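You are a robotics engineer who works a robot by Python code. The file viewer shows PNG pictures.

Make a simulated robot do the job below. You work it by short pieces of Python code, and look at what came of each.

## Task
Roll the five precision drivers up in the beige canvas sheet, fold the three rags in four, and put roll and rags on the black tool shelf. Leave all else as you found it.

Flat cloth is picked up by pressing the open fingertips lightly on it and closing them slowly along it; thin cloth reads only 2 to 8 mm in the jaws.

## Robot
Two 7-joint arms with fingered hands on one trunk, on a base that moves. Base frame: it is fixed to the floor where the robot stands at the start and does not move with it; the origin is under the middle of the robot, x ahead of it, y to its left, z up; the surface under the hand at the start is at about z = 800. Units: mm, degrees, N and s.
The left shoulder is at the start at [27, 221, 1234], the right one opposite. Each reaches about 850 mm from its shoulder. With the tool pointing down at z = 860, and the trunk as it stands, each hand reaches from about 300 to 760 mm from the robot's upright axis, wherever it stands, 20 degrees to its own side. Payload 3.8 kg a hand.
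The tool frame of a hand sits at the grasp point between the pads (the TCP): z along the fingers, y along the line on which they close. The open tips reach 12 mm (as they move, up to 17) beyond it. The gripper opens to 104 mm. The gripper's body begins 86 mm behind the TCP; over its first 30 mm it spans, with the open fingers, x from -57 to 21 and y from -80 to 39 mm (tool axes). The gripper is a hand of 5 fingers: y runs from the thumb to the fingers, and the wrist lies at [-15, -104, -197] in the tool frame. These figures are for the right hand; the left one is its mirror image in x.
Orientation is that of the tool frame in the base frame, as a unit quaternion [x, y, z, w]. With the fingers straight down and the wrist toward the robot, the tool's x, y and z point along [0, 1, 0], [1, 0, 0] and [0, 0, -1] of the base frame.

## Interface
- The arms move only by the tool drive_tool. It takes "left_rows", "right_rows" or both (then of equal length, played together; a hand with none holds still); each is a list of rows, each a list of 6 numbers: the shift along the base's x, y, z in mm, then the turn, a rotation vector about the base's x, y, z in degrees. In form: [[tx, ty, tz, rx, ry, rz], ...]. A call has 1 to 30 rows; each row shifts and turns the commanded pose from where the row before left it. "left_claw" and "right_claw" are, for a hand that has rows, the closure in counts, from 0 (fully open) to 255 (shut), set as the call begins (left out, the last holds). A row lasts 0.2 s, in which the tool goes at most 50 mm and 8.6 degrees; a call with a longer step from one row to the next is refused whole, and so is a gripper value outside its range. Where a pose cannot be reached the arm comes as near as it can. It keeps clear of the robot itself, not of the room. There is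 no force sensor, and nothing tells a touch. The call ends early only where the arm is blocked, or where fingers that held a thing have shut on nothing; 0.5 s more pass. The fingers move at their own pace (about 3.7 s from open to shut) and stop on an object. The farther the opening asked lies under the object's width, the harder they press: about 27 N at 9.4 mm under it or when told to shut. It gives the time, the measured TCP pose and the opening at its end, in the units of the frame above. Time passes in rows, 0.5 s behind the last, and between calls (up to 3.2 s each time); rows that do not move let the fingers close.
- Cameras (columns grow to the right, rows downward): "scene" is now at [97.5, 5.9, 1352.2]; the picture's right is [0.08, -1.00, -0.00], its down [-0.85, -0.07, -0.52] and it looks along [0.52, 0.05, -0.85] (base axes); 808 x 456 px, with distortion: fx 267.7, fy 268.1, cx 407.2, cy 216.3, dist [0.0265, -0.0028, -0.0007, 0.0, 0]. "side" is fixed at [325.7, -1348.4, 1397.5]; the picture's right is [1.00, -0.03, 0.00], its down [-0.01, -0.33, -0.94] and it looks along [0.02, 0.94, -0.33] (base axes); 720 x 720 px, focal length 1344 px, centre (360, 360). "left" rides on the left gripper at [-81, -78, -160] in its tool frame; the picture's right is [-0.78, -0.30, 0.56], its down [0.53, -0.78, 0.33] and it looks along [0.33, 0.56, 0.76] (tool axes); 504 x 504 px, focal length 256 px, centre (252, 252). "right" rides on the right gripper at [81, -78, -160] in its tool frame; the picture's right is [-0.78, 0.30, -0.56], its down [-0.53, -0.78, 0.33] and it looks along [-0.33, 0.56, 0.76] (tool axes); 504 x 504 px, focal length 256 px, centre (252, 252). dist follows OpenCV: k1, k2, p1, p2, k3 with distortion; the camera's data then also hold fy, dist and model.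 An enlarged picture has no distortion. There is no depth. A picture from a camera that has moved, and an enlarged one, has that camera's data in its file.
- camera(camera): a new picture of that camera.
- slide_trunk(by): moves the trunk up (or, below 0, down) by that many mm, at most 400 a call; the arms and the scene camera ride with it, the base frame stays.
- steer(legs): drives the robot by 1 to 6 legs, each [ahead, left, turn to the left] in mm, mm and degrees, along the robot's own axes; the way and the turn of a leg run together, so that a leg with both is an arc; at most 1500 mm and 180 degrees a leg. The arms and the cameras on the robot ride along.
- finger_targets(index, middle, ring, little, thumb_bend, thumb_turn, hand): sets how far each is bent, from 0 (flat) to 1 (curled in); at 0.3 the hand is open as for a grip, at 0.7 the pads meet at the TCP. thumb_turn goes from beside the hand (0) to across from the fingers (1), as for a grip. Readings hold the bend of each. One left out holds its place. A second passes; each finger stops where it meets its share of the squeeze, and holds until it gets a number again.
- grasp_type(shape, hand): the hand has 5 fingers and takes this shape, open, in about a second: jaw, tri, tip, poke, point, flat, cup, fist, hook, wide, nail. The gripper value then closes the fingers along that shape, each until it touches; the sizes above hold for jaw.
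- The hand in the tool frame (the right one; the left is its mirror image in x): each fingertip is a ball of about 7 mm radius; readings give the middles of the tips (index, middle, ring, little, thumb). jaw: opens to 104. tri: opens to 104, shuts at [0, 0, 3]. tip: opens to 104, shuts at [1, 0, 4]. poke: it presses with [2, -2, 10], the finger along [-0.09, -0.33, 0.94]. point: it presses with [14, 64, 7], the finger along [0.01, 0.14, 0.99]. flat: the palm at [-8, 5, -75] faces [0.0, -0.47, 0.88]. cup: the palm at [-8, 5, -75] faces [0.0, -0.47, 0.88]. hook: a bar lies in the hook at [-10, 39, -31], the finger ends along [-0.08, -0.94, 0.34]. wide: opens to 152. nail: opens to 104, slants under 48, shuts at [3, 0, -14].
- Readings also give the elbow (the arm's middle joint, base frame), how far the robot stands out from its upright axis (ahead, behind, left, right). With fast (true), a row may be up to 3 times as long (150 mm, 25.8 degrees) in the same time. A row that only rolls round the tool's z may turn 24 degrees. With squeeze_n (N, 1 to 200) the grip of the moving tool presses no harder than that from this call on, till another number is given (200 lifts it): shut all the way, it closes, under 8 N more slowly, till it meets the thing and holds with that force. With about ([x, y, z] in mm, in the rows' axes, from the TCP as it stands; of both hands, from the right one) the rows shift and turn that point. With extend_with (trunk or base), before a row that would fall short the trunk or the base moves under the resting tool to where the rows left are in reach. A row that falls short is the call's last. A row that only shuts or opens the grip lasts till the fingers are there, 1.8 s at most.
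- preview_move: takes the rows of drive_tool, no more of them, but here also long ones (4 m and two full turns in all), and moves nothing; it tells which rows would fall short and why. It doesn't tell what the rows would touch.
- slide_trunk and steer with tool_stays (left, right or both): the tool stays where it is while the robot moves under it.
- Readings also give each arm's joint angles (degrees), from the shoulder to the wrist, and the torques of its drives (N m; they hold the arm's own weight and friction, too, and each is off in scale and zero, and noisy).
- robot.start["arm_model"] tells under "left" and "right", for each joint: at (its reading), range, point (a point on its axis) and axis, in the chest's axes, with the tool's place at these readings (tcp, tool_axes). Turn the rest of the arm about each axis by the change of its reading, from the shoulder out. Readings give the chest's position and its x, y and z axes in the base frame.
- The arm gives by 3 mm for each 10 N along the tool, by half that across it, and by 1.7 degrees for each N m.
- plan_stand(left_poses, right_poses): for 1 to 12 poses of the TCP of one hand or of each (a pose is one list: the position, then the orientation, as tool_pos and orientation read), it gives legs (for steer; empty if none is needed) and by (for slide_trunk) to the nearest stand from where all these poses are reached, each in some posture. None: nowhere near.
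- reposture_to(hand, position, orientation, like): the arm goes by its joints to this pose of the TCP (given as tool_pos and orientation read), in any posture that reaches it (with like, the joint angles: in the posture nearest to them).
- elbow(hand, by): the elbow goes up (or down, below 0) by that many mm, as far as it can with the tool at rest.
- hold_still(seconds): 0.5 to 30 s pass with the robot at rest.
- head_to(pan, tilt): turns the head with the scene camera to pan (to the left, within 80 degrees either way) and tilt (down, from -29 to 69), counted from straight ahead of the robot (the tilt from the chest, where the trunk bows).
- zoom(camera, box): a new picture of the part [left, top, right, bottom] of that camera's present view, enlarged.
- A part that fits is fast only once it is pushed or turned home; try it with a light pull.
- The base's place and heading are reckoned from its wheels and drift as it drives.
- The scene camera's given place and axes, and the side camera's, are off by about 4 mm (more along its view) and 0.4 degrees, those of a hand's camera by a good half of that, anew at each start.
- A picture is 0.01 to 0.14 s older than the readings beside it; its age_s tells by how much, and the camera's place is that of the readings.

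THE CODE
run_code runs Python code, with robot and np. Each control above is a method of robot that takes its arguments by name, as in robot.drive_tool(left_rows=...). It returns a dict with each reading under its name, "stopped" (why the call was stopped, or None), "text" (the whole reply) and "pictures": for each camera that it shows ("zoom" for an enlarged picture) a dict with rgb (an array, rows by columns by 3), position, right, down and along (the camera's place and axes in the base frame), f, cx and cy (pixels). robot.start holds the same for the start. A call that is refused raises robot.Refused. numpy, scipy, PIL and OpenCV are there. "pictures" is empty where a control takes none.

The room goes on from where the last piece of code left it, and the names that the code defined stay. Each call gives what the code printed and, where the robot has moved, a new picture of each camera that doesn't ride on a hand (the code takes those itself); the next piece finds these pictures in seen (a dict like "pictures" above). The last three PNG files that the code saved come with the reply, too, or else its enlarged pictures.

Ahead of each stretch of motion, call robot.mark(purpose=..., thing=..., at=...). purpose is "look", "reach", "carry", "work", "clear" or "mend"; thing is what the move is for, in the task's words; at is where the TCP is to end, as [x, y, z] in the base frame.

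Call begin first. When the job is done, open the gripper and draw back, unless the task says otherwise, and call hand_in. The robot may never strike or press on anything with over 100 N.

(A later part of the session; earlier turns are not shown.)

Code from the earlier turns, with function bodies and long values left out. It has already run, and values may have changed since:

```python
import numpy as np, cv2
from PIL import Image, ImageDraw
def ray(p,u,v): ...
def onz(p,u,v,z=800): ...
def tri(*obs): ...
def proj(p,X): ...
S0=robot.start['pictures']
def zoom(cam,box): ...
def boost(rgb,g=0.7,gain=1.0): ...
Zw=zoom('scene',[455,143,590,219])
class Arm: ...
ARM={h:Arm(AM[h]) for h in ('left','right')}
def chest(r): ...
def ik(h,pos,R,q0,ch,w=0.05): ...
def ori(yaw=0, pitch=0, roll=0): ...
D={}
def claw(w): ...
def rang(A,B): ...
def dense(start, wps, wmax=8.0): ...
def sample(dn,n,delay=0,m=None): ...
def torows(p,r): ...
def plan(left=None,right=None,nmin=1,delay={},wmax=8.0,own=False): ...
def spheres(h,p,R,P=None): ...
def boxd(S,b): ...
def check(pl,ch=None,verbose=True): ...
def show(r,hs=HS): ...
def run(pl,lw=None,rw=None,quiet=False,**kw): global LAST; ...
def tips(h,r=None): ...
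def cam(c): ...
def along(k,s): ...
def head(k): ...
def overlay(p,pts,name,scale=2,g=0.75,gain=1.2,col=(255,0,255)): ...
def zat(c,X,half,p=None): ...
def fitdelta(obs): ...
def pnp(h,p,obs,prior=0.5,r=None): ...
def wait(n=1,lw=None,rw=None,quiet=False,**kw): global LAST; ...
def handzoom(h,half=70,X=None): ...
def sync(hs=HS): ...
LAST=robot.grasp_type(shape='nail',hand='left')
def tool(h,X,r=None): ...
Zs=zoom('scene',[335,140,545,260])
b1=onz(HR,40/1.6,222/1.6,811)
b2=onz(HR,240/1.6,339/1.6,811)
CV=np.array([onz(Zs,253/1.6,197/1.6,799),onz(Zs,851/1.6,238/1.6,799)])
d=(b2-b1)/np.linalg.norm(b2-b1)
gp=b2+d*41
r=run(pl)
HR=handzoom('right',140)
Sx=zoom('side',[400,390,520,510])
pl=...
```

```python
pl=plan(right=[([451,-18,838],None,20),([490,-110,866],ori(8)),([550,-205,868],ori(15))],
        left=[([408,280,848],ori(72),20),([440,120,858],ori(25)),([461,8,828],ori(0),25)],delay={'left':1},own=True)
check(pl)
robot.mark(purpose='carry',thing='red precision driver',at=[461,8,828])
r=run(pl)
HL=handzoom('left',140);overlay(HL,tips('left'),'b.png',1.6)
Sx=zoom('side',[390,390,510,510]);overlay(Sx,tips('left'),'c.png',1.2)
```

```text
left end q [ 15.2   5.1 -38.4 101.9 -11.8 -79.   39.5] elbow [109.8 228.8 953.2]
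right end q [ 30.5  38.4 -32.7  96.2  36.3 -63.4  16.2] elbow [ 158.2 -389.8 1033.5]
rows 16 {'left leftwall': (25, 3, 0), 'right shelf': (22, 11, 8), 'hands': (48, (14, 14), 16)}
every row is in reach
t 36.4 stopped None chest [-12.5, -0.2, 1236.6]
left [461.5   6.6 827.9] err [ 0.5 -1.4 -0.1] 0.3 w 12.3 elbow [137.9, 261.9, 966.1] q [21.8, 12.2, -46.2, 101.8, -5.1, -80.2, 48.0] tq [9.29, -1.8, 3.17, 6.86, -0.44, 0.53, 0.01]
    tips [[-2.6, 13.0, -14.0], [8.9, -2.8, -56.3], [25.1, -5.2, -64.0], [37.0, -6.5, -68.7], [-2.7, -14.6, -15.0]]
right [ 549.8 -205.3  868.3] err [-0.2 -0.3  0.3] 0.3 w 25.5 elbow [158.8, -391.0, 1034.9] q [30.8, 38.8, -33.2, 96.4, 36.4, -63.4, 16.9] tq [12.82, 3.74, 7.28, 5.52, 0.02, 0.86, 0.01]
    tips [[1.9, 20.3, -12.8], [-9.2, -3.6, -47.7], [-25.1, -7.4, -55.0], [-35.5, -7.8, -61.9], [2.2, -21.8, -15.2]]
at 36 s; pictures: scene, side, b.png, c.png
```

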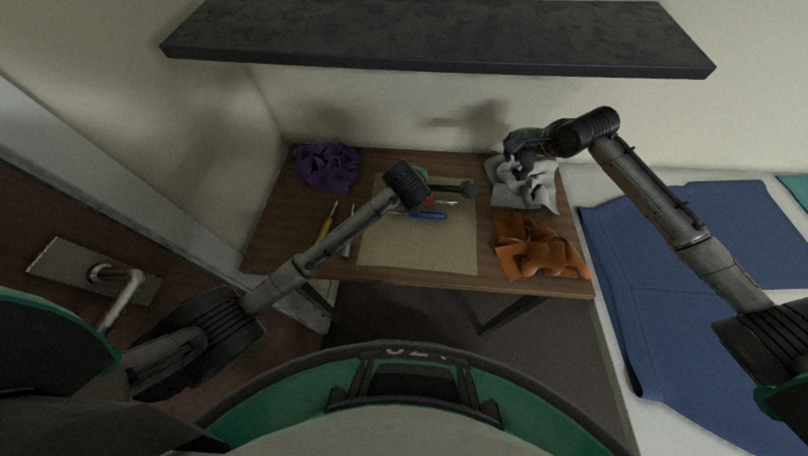

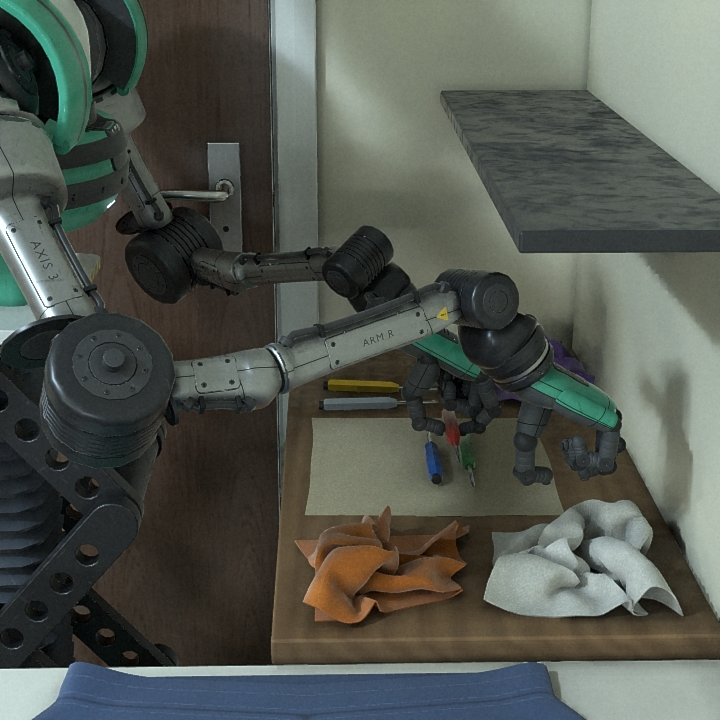

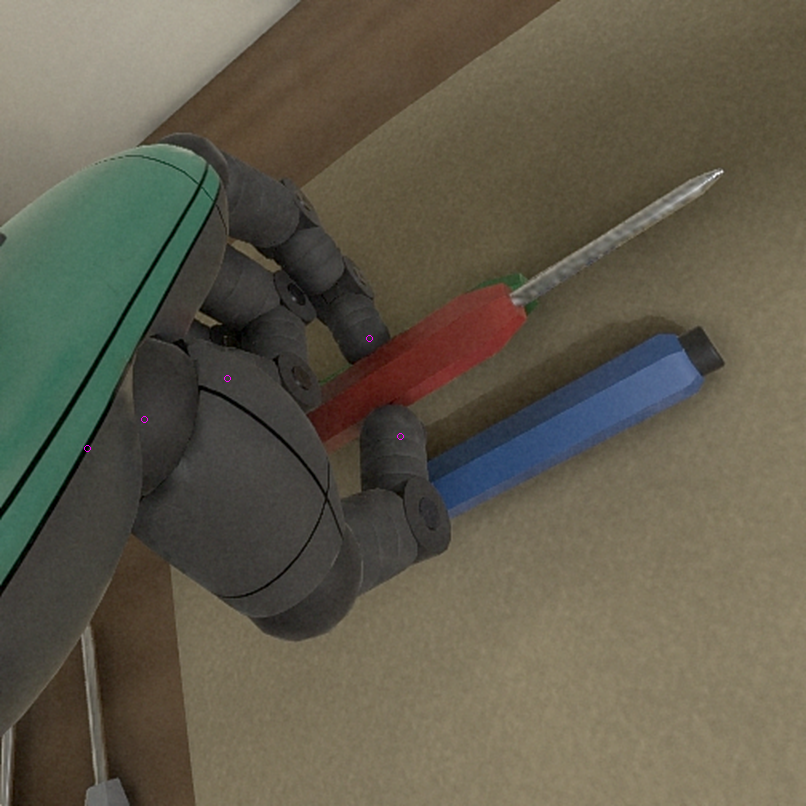

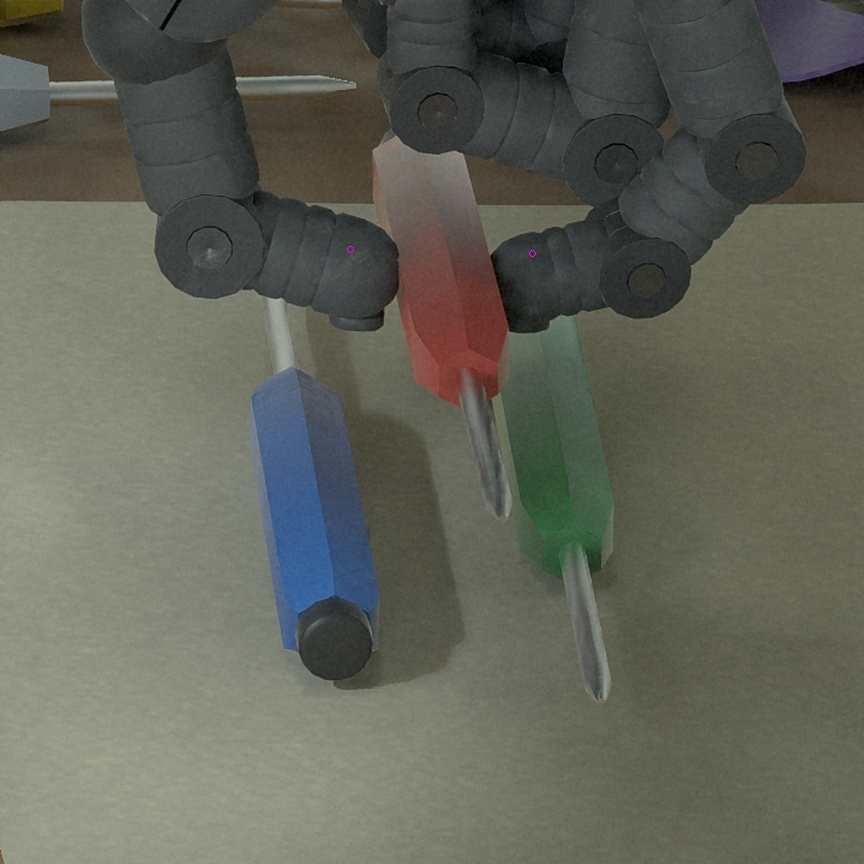

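```python
print('red tip',onz(HL,722/1.6,172/1.6,843.3),'blue butt',onz(HL,717/1.6,345/1.6,812))
run(plan(left=[([461,6,815],None,8)]),quiet=True)
robot.mark(purpose='clear',thing='red precision driver',at=[461,6,835])
wait(1,lw=27,quiet=True)
yp=along('yellow',54)-[2.6,8.5,0]
robot.mark(purpose='reach',thing='yellow precision driver',at=[float(yp[0]),float(yp[1]),822])
pl=plan(left=[([458,12,838],None,20),([415,120,852],ori(42)),([yp[0],yp[1],822],ori(90+head('yellow')),25)])
check(pl)
r=run(pl)
HL=handzoom('left',140);overlay(HL,tips('left'),'b.png',1.6)
Sx=zoom('side',[390,390,510,510]);overlay(Sx,None,'c.png',1.2)
Zs=zoom('scene',[350,160,500,245]);overlay(Zs,None,'a.png',1.6)
```

```text
red tip [460.8 -84.9 843.3] blue butt [440.5 -64.5 812. ]
left end q [   2.     5.   -21.   111.9  -35.1 -114.    90.5] elbow [ 47.8 235.7 942. ]
rows 13 {'left lever': (35, 16, 2), 'hands': (44, (14, 14), 3)}
every row is in reach
t 42.0 stopped None chest [-12.5, -0.1, 1236.6]
left [372.5 215.6 821.7] err [ 0.3 -0.8 -0.3] 0.4 w 27.1 elbow [51.0, 245.0, 942.9] q [2.7, 7.0, -22.4, 112.1, -32.7, -114.9, 92.5] tq [7.07, -0.64, 0.39, 6.09, -0.7, -0.17, -0.05]
    tips [[-2.3, 20.8, -14.0], [9.1, -4.1, -47.4], [24.2, -7.7, -55.5], [34.9, -8.6, -61.7], [-2.3, -21.8, -15.0]]
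at 42 s; pictures: scene, side, b.png, c.png, a.png
```

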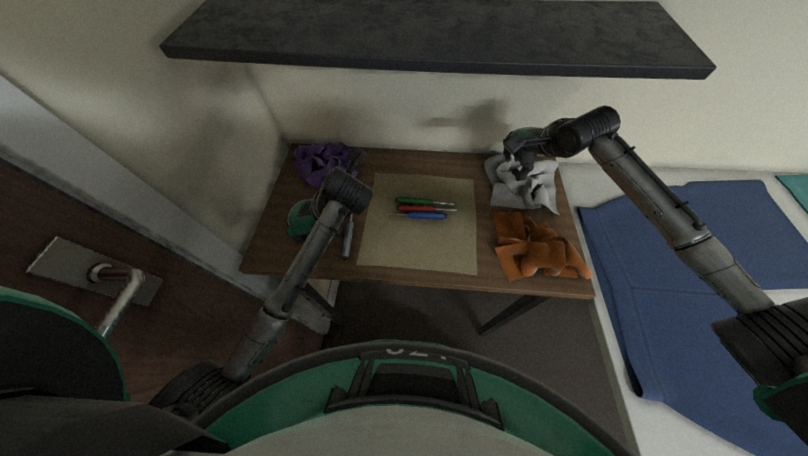

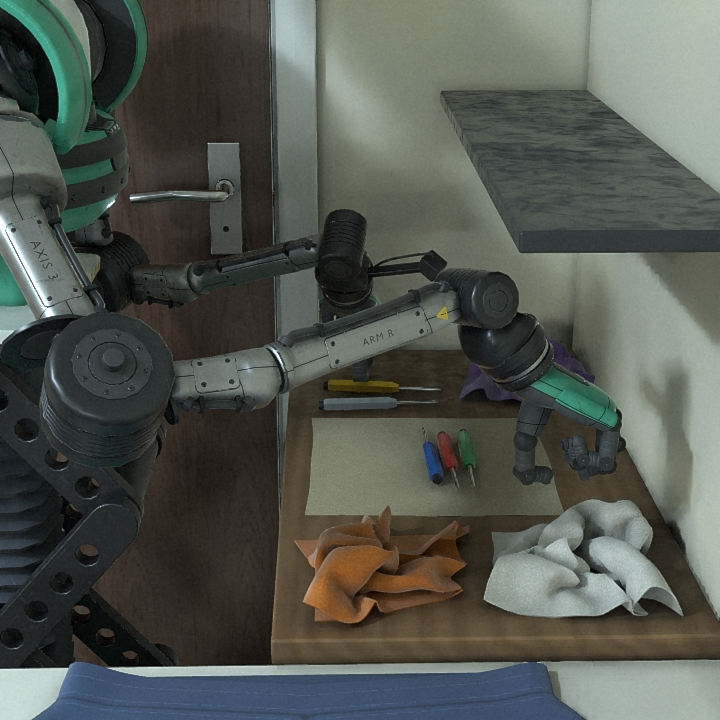

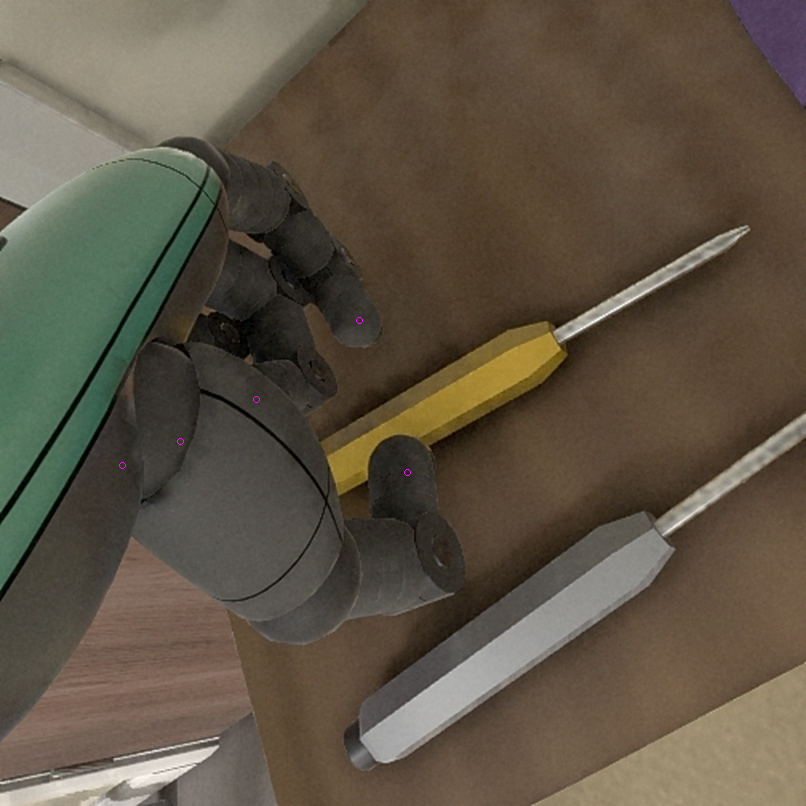

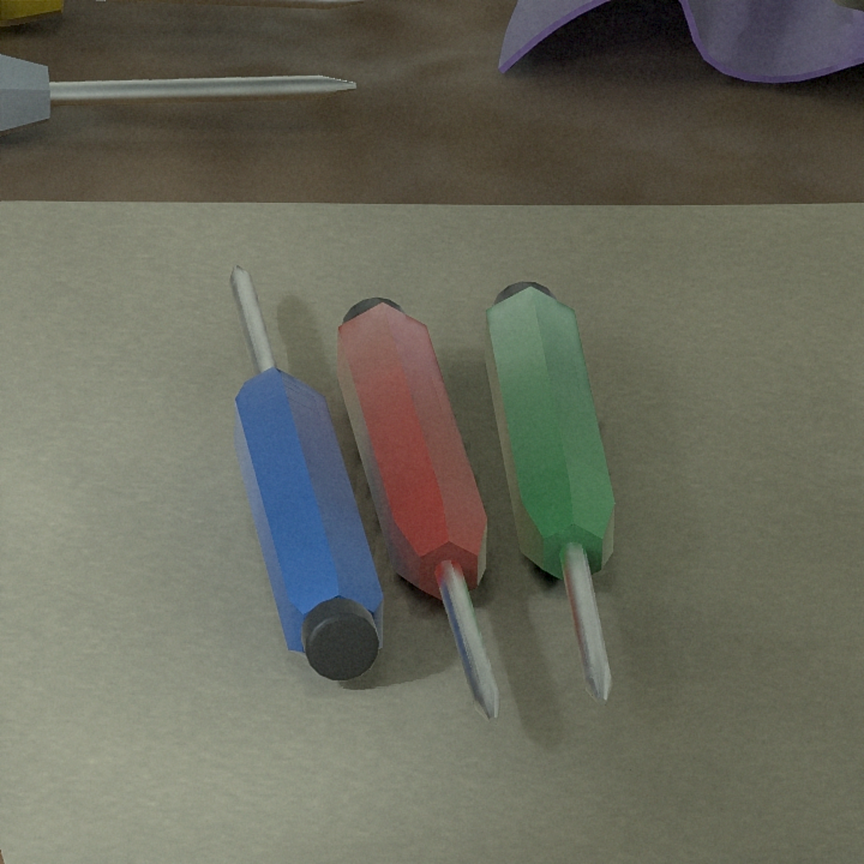

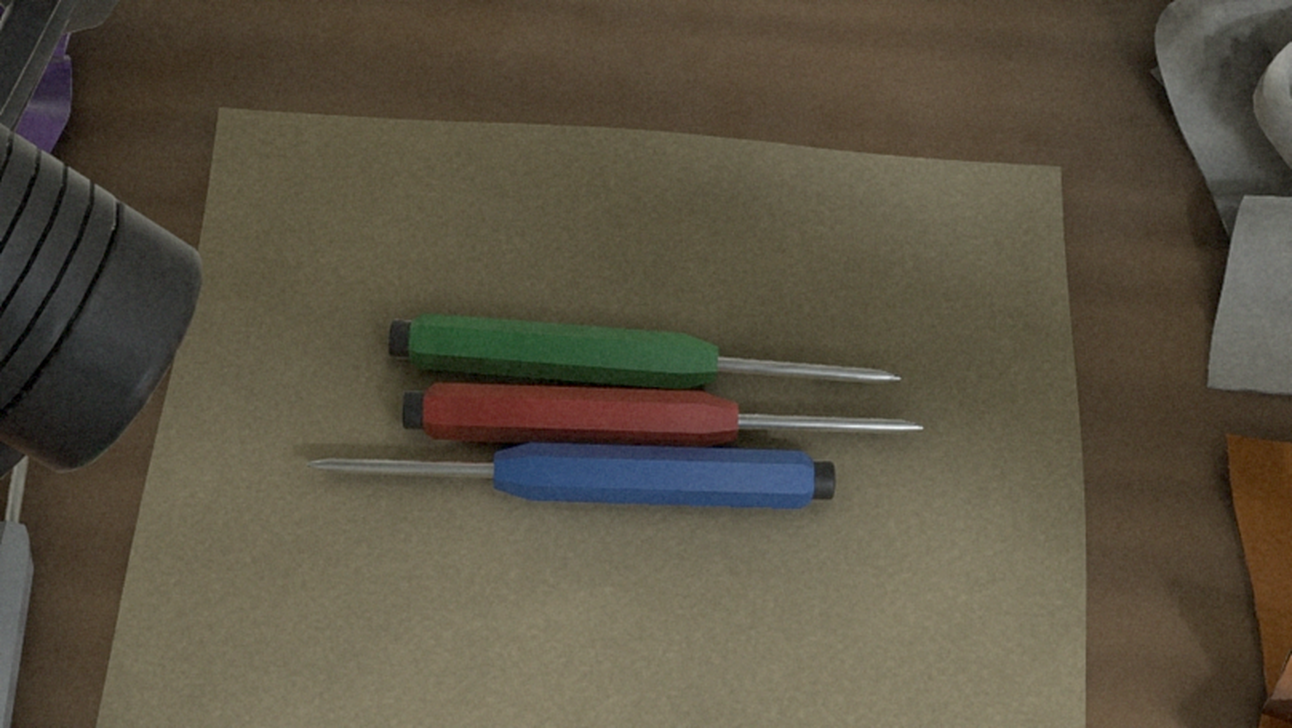

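```python
def axis_from(p,root,tip,z=811,k=1.6):
    a=onz(p,root[0]/k,root[1]/k,z);b=onz(p,tip[0]/k,tip[1]/k,z);d=(b-a)/np.linalg.norm(b-a);return a,d,np.linalg.norm(b-a)
a,d,L=axis_from(HL,(560,337),(749,228));yp=a-d*41;print(a,d,L,yp,np.degrees(np.arctan2(d[1],d[0])))
ga,gd,L=axis_from(HL,(356,750),(662,527));gp=ga+gd*54;print(ga,L,gp,np.degrees(np.arctan2(gd[1],gd[0])))
for nm,uv in (('green',[(390,338),(718,365)]),('red',[(403,410),(738,421)]),('blue',[(495,470),(834,480)])):
    print(nm,[onz(Zs,u/1.6,v/1.6,807) for u,v in uv])
robot.mark(purpose='reach',thing='yellow precision driver',at=[float(yp[0]),float(yp[1]),795])
r=run(plan(left=[([yp[0]-2,yp[1]+2,810],None,8),([yp[0]-2,yp[1]+2,795],None,8)]))
wait(1,lw=0,squeeze_n=5)
robot.mark(purpose='carry',thing='yellow precision driver',at=[469,8,826])
pl=plan(left=[([yp[0]-2,yp[1]+1,815],None,8),([385,195,845],ori(68),25),([440,75,850],ori(22)),([469,8,826],ori(0),22)])
r=run(pl)
if r['stopped']: sync(['left'])
HL=handzoom('left',140);overlay(HL,tips('left'),'b.png',1.6)
Sx=zoom('side',[390,390,510,510]);overlay(Sx,tips('left'),'c.png',1.2)
```

```text
[413.9 209.7 811. ] [ 1.  -0.1  0. ] 50.43420895164099 [373.3 215.2 811. ] -7.678123085653959
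[315.7 155.6 811. ] 93.12226532520128 [369.6 158.4 811. ] 2.939011613333077
green [array([479.3,  69.6, 807. ]), array([477.1, -25.5, 807. ])]
red [array([454.7,  63.3, 807. ]), array([458.3, -31.8, 807. ])]
blue [array([436.7,  35.6, 807. ]), array([440.7, -58.9, 807. ])]
t 43.3 stopped None chest [-12.9, -0.1, 1236.6]
left [371.4 216.8 796.7] err [ 0.1 -0.4  1.7] 0.3 w 27.6 elbow [44.1, 245.1, 942.1] q [1.3, 6.8, -22.2, 108.8, -32.6, -110.9, 94.7] tq [5.63, -0.95, 0.06, 4.86, -0.16, 0.05, -0.06]
    tips [[-2.3, 20.8, -14.0], [9.1, -4.1, -47.4], [24.2, -7.7, -55.5], [34.9, -8.6, -61.7], [-2.3, -21.8, -15.0]]
t 44.8 stopped None chest [-12.6, -0.1, 1236.5]
left [371.9 216.8 796.2] err [ 0.6 -0.4  1.2] 0.3 w 13.8 elbow [43.9, 244.0, 942.0] q [1.3, 6.8, -22.2, 108.7, -32.6, -110.8, 94.7] tq [5.48, -0.97, 0.13, 5.39, -0.08, -0.26, -0.12]
    tips [[-3.4, 12.6, -14.8], [9.0, -4.8, -51.2], [23.8, -7.2, -59.8], [35.7, -8.2, -66.8], [-2.6, -15.2, -16.0]]
t 48.4 stopped None chest [-12.4, 0.1, 1236.1]
left [469.1   7.3 826.6] err [ 0.1 -0.7  0.6] 0.2 w 12.8 elbow [145.2, 261.9, 968.0] q [23.3, 12.2, -46.6, 100.3, -4.4, -79.7, 48.5] tq [9.73, -1.89, 2.81, 6.8, -0.47, 0.5, 0.0]
    tips [[-2.8, 14.4, -13.6], [8.9, -3.3, -56.4], [24.6, -5.7, -62.9], [36.7, -6.3, -69.6], [-3.4, -14.5, -15.1]]
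at 48 s; pictures: scene, side, b.png, c.png
```

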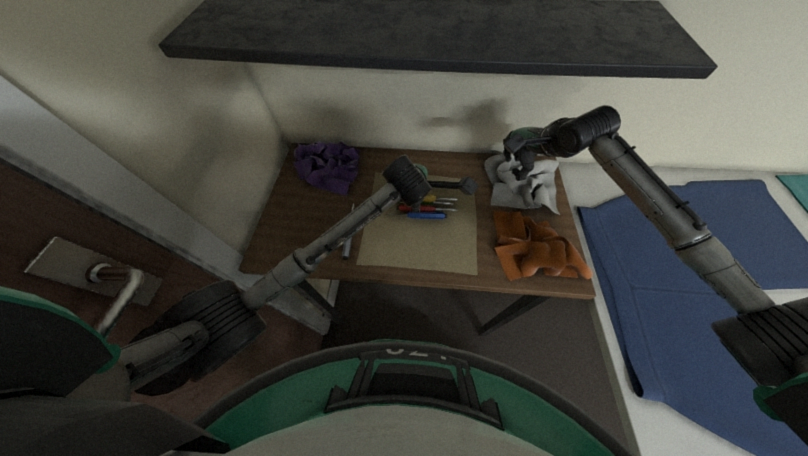

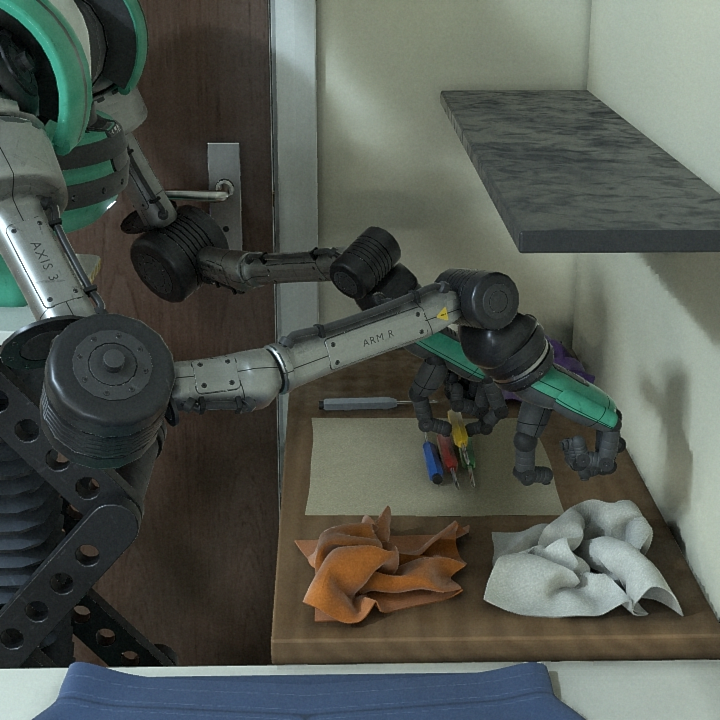

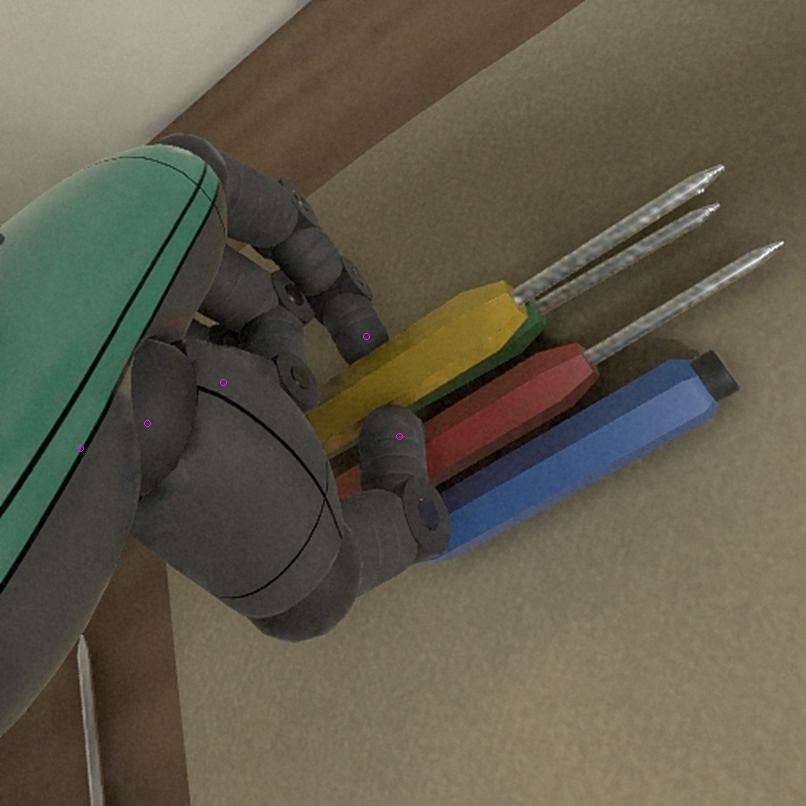

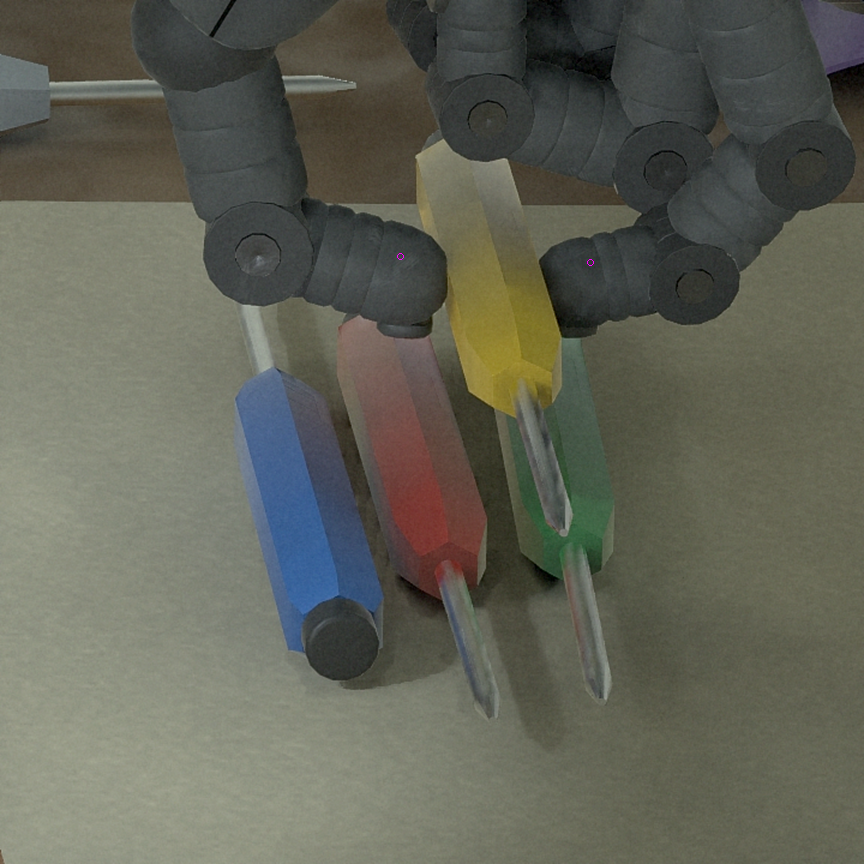

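```python
run(plan(left=[([467.8,8,815],None,8)]),quiet=True)
robot.mark(purpose='clear',thing='yellow precision driver',at=[467,10,840])
wait(1,lw=27,quiet=True)
robot.mark(purpose='reach',thing='grey precision driver',at=[float(gp[0]),float(gp[1]),795])
pl=plan(left=[([466,10,842],None,18),([415,90,850],ori(42)),([gp[0]-2,gp[1]+1.5,818],ori(92.9),25)])
check(pl)
r=run(pl)
HL=handzoom('left',140);overlay(HL,tips('left'),'b.png',1.6)
Sx=zoom('side',[390,390,510,510]);overlay(Sx,None,'c.png',1.2)
```

```text
left end q [   2.1  -12.7  -19.   103.9  -51.7 -114.    94.6] elbow [ 48.6 147.4 950.6]
rows 15 {'left lever': (33, 16, 2), 'hands': (31, (14, 14), 4)}
every row is in reach
STOPPED time: 51.8
left_tool_pos: [466.9, 5.4, 814.8]
left_orientation: [0.708, 0.706, 0.001, 0.002]
left_grip_width: 27.0
left_shape: nail
left_bend: [0.71, 0.93, 0.95, 0.96, 0.5, 1.0]
left_fingertips: [[-2.1, 20.4, -14.0], [8.9, -3.7, -47.1], [24.8, -7.2, -54.6], [37.5, -7.8, -61.8], [-1.8, -22.1, -14.5]]
left_joint angles: [28.7, 17.1, -54.6, 99.0, -0.1, -78.2, 56.3]
left_joint torques: [10.01, -1.72, 4.3, 6.07, -0.52, 0.35, -0.07]
left_elbow: [165.3, 284.2, 983.0]
right_tool_pos: [550.0, -205.5, 867.9]
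right_orientation: [0.611, 0.792, -0.001, 0.0]
right_grip_width: 25.5
right_shape: nail
right_bend: [0.71, 0.93, 0.95, 0.96, 0.5, 1.0]
right_fingertips: [[1.9, 20.3, -12.8], [-9.2, -3.6, -47.7], [-25.1, -7.4, -55.0], [-35.5, -7.8, -61.9], [2.2, -21.8, -15.2]]
right_joint angles: [30.8, 38.8, -33.2, 96.4, 36.4, -63.4, 16.9]
right_joint torques: [13.4, 4.35, 7.43, 5.31, -0.12, 0.83, 0.07]
right_elbow: [159.0, -391.0, 1034.1]
left joints allow a turn about the tool's z of: [170.0, -80.0]
trunk travel left (down, up): [-308.0, 149.0]
robot x, y, heading: [0.3, 1.3, 0.0]
stands out: [610.0, 320.0, 360.0, 470.0]
chest position: [-12.3, -0.4, 1236.4]
chest axes: [[0.9982, 0.0, -0.06], [0.0001, 1.0, 0.0003], [0.06, -0.0003, 0.9982]]
head pan, tilt: [4.6, 54.9]
stopped in row 1 (left hand): the arm was blocked; the commanded pose is now the measured one
t 51.8 stopped stopped in row 1 (left hand): the arm was blocked; the commanded pose is now the measured one chest [-12.3, -0.4, 1236.4]
left [466.9   5.4 814.8] err [  99.3 -154.5   -3.2] 93.1 w 27.0 elbow [165.3, 284.2, 983.0] q [28.7, 17.1, -54.6, 99.0, -0.1, -78.2, 56.3] tq [10.01, -1.72, 4.3, 6.07, -0.52, 0.35, -0.07]
    tips [[-2.1, 20.4, -14.0], [8.9, -3.7, -47.1], [24.8, -7.2, -54.6], [37.5, -7.8, -61.8], [-1.8, -22.1, -14.5]]
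at 52 s; pictures: scene, side, b.png, c.png
```

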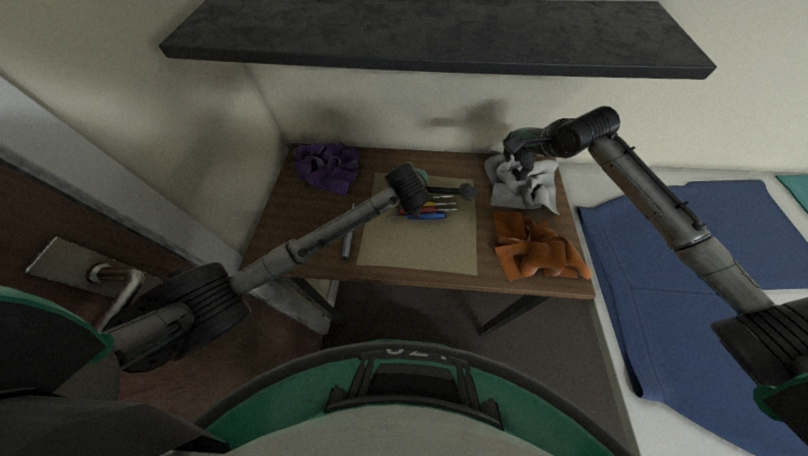

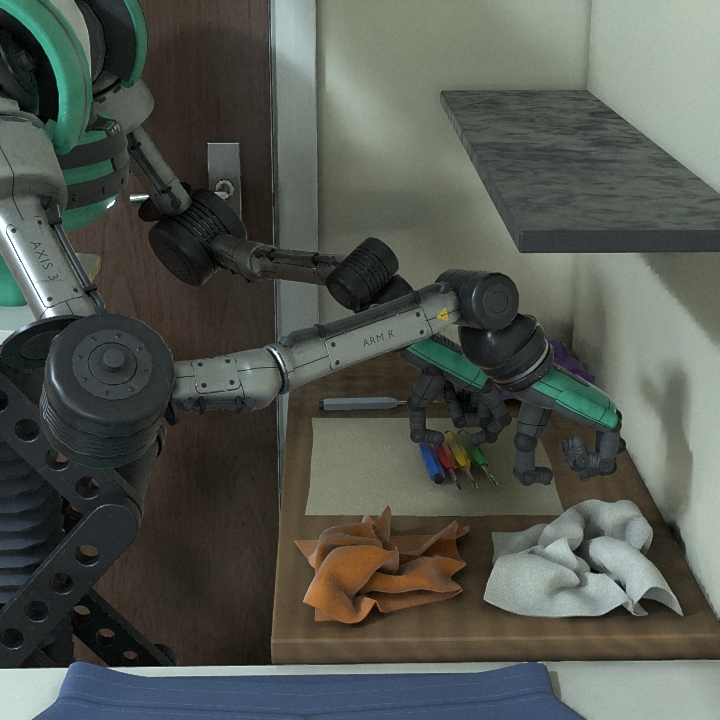

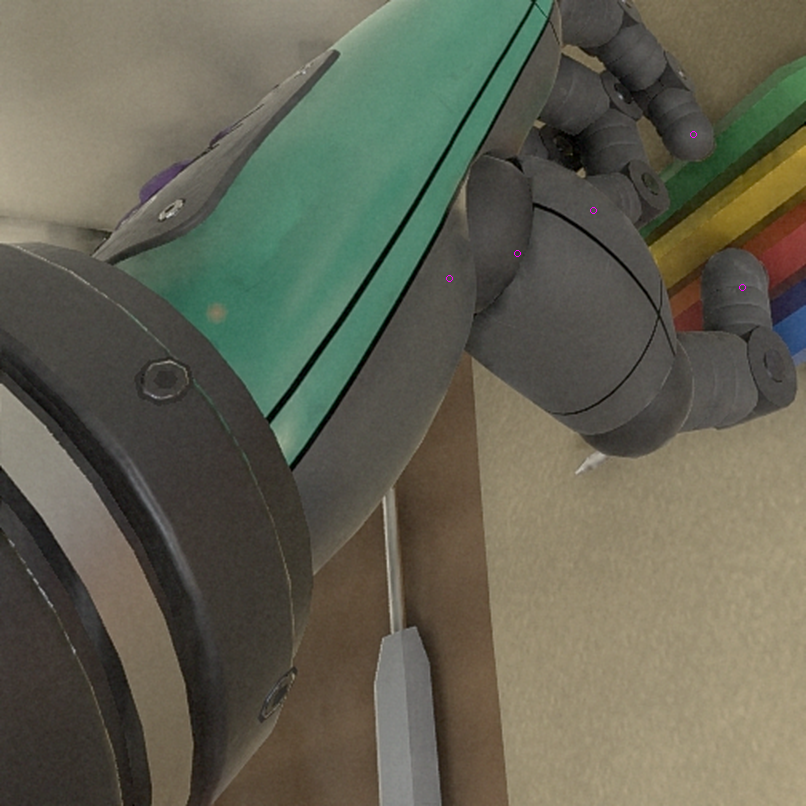

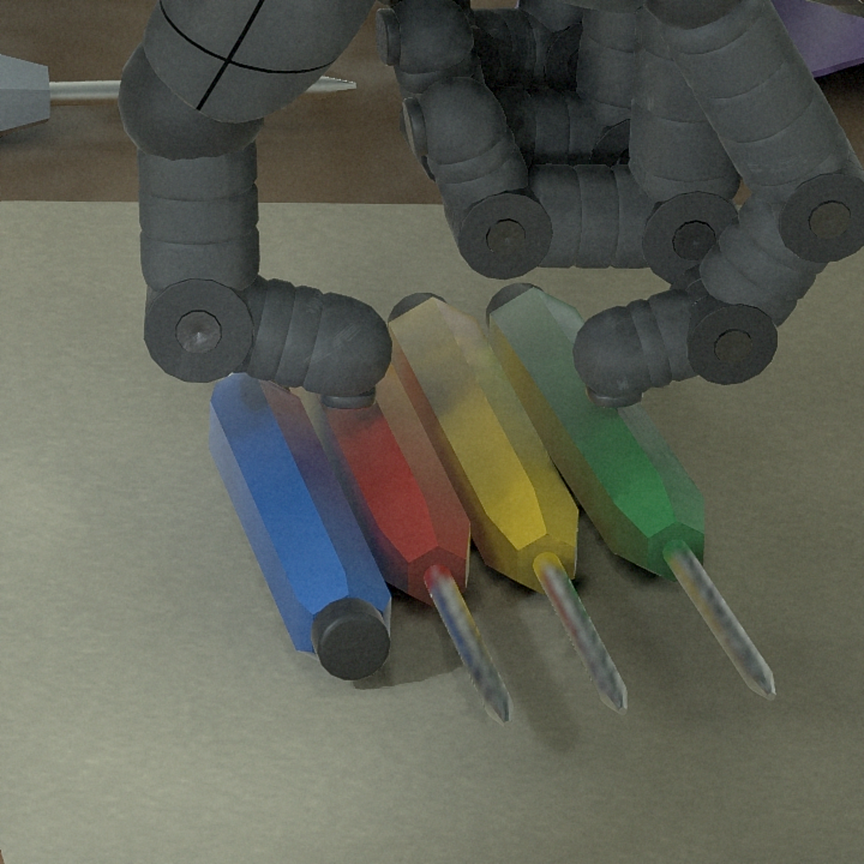

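```python
sync(['left'])
A=zoom('scene',[10,215,270,365]);overlay(A,[LAST['left_elbow']],'a.png',1.6)
B=zoom('side',[100,120,290,310]);overlay(B,[LAST['left_elbow']],'b.png',1.3)
im=Image.new('RGB',(1300,700));im.paste(Image.fromarray(boost(S0['scene']['rgb'][215:365,10:270],.7,1.3)).resize((650,375)),(0,0));im.paste(Image.fromarray(boost(seen['scene']['rgb'][215:365,10:270],.7,1.3)).resize((650,375)),(650,0))
im.paste(Image.fromarray(S0['side']['rgb'][140:260,100:290]).resize((510,322)),(0,378));im.paste(Image.fromarray(seen['side']['rgb'][140:260,100:290]).resize((510,322)),(650,378));im.save('c.png')
```

```text
at 52 s; pictures: a.png, b.png, c.png
```

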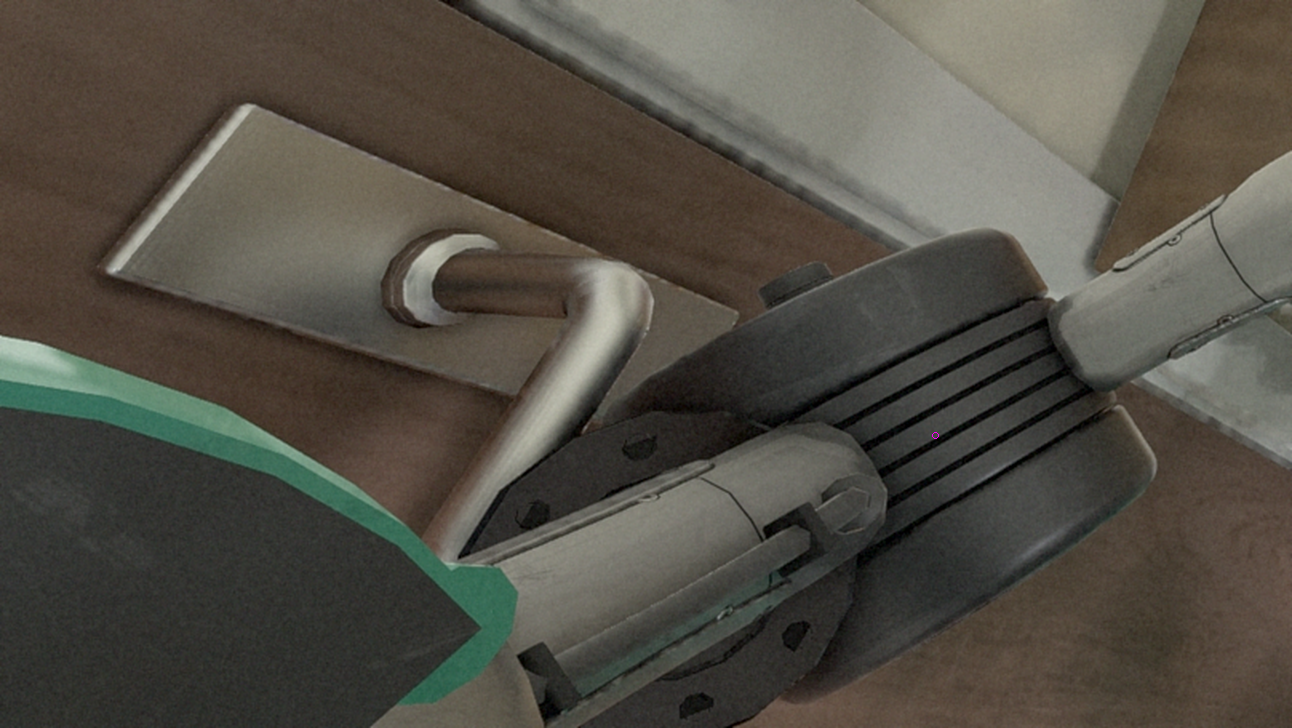

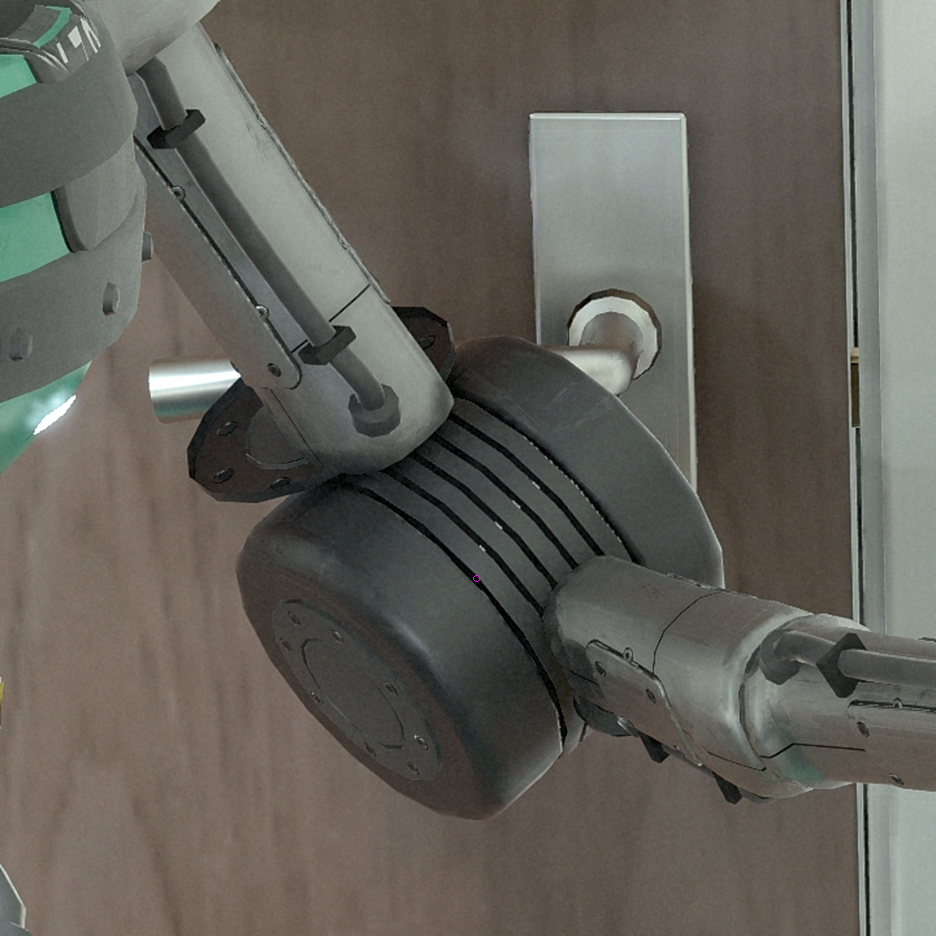

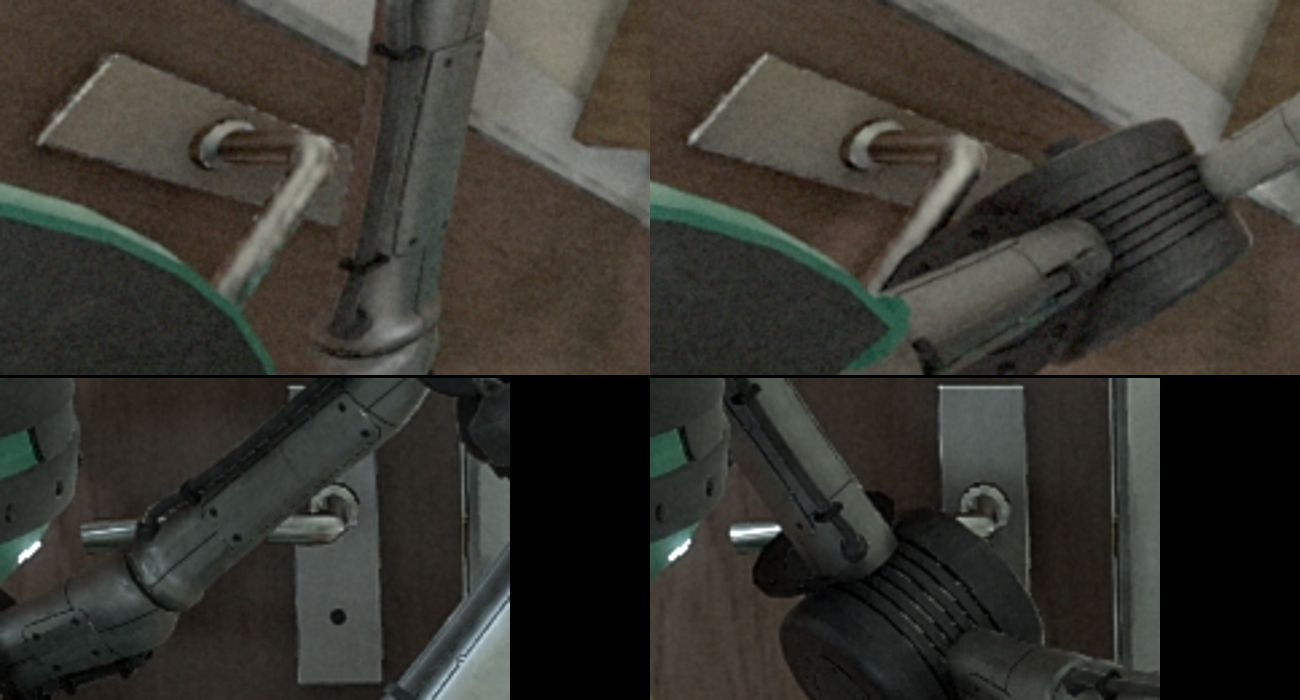

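```python
def swivel(h,q,ch=None):
    ch=ch or chest(LAST);P=ARM[h].fk(np.array(q),True)[2]@ch[1].T+ch[0];s,e,w=P[1],P[3],P[5]
    a=(w-s)/np.linalg.norm(w-s);dn=np.array([0,0,-1.]);dn=dn-a*(dn@a);dn/=np.linalg.norm(dn);out=np.cross(a,dn)
    if h=='right': out=-out
    v=e-s;return round(np.degrees(np.arctan2(v@out,v@dn)),1),round(np.linalg.norm(w-s)),e
for h,q in [('left',[-7.6,16.8,-0.3,143,10.9,-93.1,13.5]),('left',[8.2,5.6,-2.8,105.9,-33.4,-109,81.1]),('left',[6.2,4.5,-3.7,106.4,-34.4,-108.2,82.5]),('left',[21.8,12.2,-46.2,101.8,-5.1,-80.2,48]),('left',[2.7,7,-22.4,112.1,-32.7,-114.9,92.5]),('left',[1.3,6.8,-22.2,108.8,-32.6,-110.9,94.7]),('left',[23.3,12.2,-46.6,100.3,-4.4,-79.7,48.5]),('left',[28.7,17.1,-54.6,99,-0.1,-78.2,56.3]),
 ('right',[21.9,12.1,-12.3,124.4,7.8,-102.9,17.5]),('right',[19.3,25.6,-18.8,96.6,64.3,-88.6,-66.3]),('right',[18,25.9,-18,95.8,62.7,-84.6,-63.5]),('right',[22.1,6.7,-44.5,92.8,-8.5,-75.3,46.3]),('right',[42.7,7.2,-45.2,68.6,7.5,-64.9,41.4]),('right',[22.8,16.6,-50.6,103.4,-3.6,-80,53.3]),('right',[30.8,38.8,-33.2,96.4,36.4,-63.4,16.9])]:
    print(h,q,swivel(h,q))
print('jeans corner',tri((Zw,1458/2,762/2),(S0['side'],543,664)))
for z in (700,750): print('white edge',z,[onz(S0['scene'],u,v,z) for u,v in ((597,300),(640,450))],onz(S0['side'],200,664,z))
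im=Image.fromarray(boost(cam('right')['rgb'],.6,1.3)).resize((1008,1008));im.save('a.png')
A=zoom('scene',[470,290,765,456]);overlay(A,None,'b.png',1.6,g=.55,gain=1.5)
B=zoom('side',[0,330,390,720]);overlay(B,None,'c.png',1.3,g=.6)
```

```text
left [-7.6, 16.8, -0.3, 143, 10.9, -93.1, 13.5] (np.float64(17.7), 255, array([  3.1, 305. , 954.2]))
left [8.2, 5.6, -2.8, 105.9, -33.4, -109, 81.1] (np.float64(6.6), 422, array([ 81.2, 247.8, 947. ]))
left [6.2, 4.5, -3.7, 106.4, -34.4, -108.2, 82.5] (np.float64(5.4), 420, array([ 71.1, 241.8, 944.8]))
left [21.8, 12.2, -46.2, 101.8, -5.1, -80.2, 48] (np.float64(24.7), 438, array([138.4, 261.6, 965.6]))
left [2.7, 7, -22.4, 112.1, -32.7, -114.9, 92.5] (np.float64(7.4), 396, array([ 51.2, 245.2, 942.8]))
left [1.3, 6.8, -22.2, 108.8, -32.6, -110.9, 94.7] (np.float64(6.8), 410, array([ 44.1, 244.3, 942.2]))
left [23.3, 12.2, -46.6, 100.3, -4.4, -79.7, 48.5] (np.float64(25.8), 444, array([145.3, 261.5, 968.6]))
left [28.7, 17.1, -54.6, 99, -0.1, -78.2, 56.3] (np.float64(35.3), 449, array([165.3, 283.6, 982.9]))
right [21.9, 12.1, -12.3, 124.4, 7.8, -102.9, 17.5] (np.float64(15.3), 343, array([ 145.7, -276.5,  971.3]))
right [19.3, 25.6, -18.8, 96.6, 64.3, -88.6, -66.3] (np.float64(32.4), 457, array([ 127.5, -339.1,  984.6]))
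right [18, 25.9, -18, 95.8, 62.7, -84.6, -63.5] (np.float64(32.7), 460, array([ 121.7, -340.8,  983.2]))
right [22.1, 6.7, -44.5, 92.8, -8.5, -75.3, 46.3] (np.float64(20.4), 471, array([ 141.1, -235. ,  963.9]))
right [42.7, 7.2, -45.2, 68.6, 7.5, -64.9, 41.4] (np.float64(34.3), 546, array([ 228.6, -237.3, 1021.1]))
right [22.8, 16.6, -50.6, 103.4, -3.6, -80, 53.3] (np.float64(29.8), 432, array([ 140.1, -283. ,  970.3]))
right [30.8, 38.8, -33.2, 96.4, 36.4, -63.4, 16.9] (np.float64(50.5), 458, array([ 158.7, -391.8, 1034.4]))
jeans corner (array([ 504.1, -384.5,  787.3]), [1.1, 1.1])
white edge 700 [array([ 300.9, -424.7,  700. ]), array([  33.1, -420.9,  700. ])] [ 203.  -239.3  700. ]
white edge 750 [array([ 285.3, -391.7,  750. ]), array([  38.1, -388.2,  750. ])] [ 211.8 -318.8  750. ]
at 52 s; pictures: a.png, b.png, c.png
```

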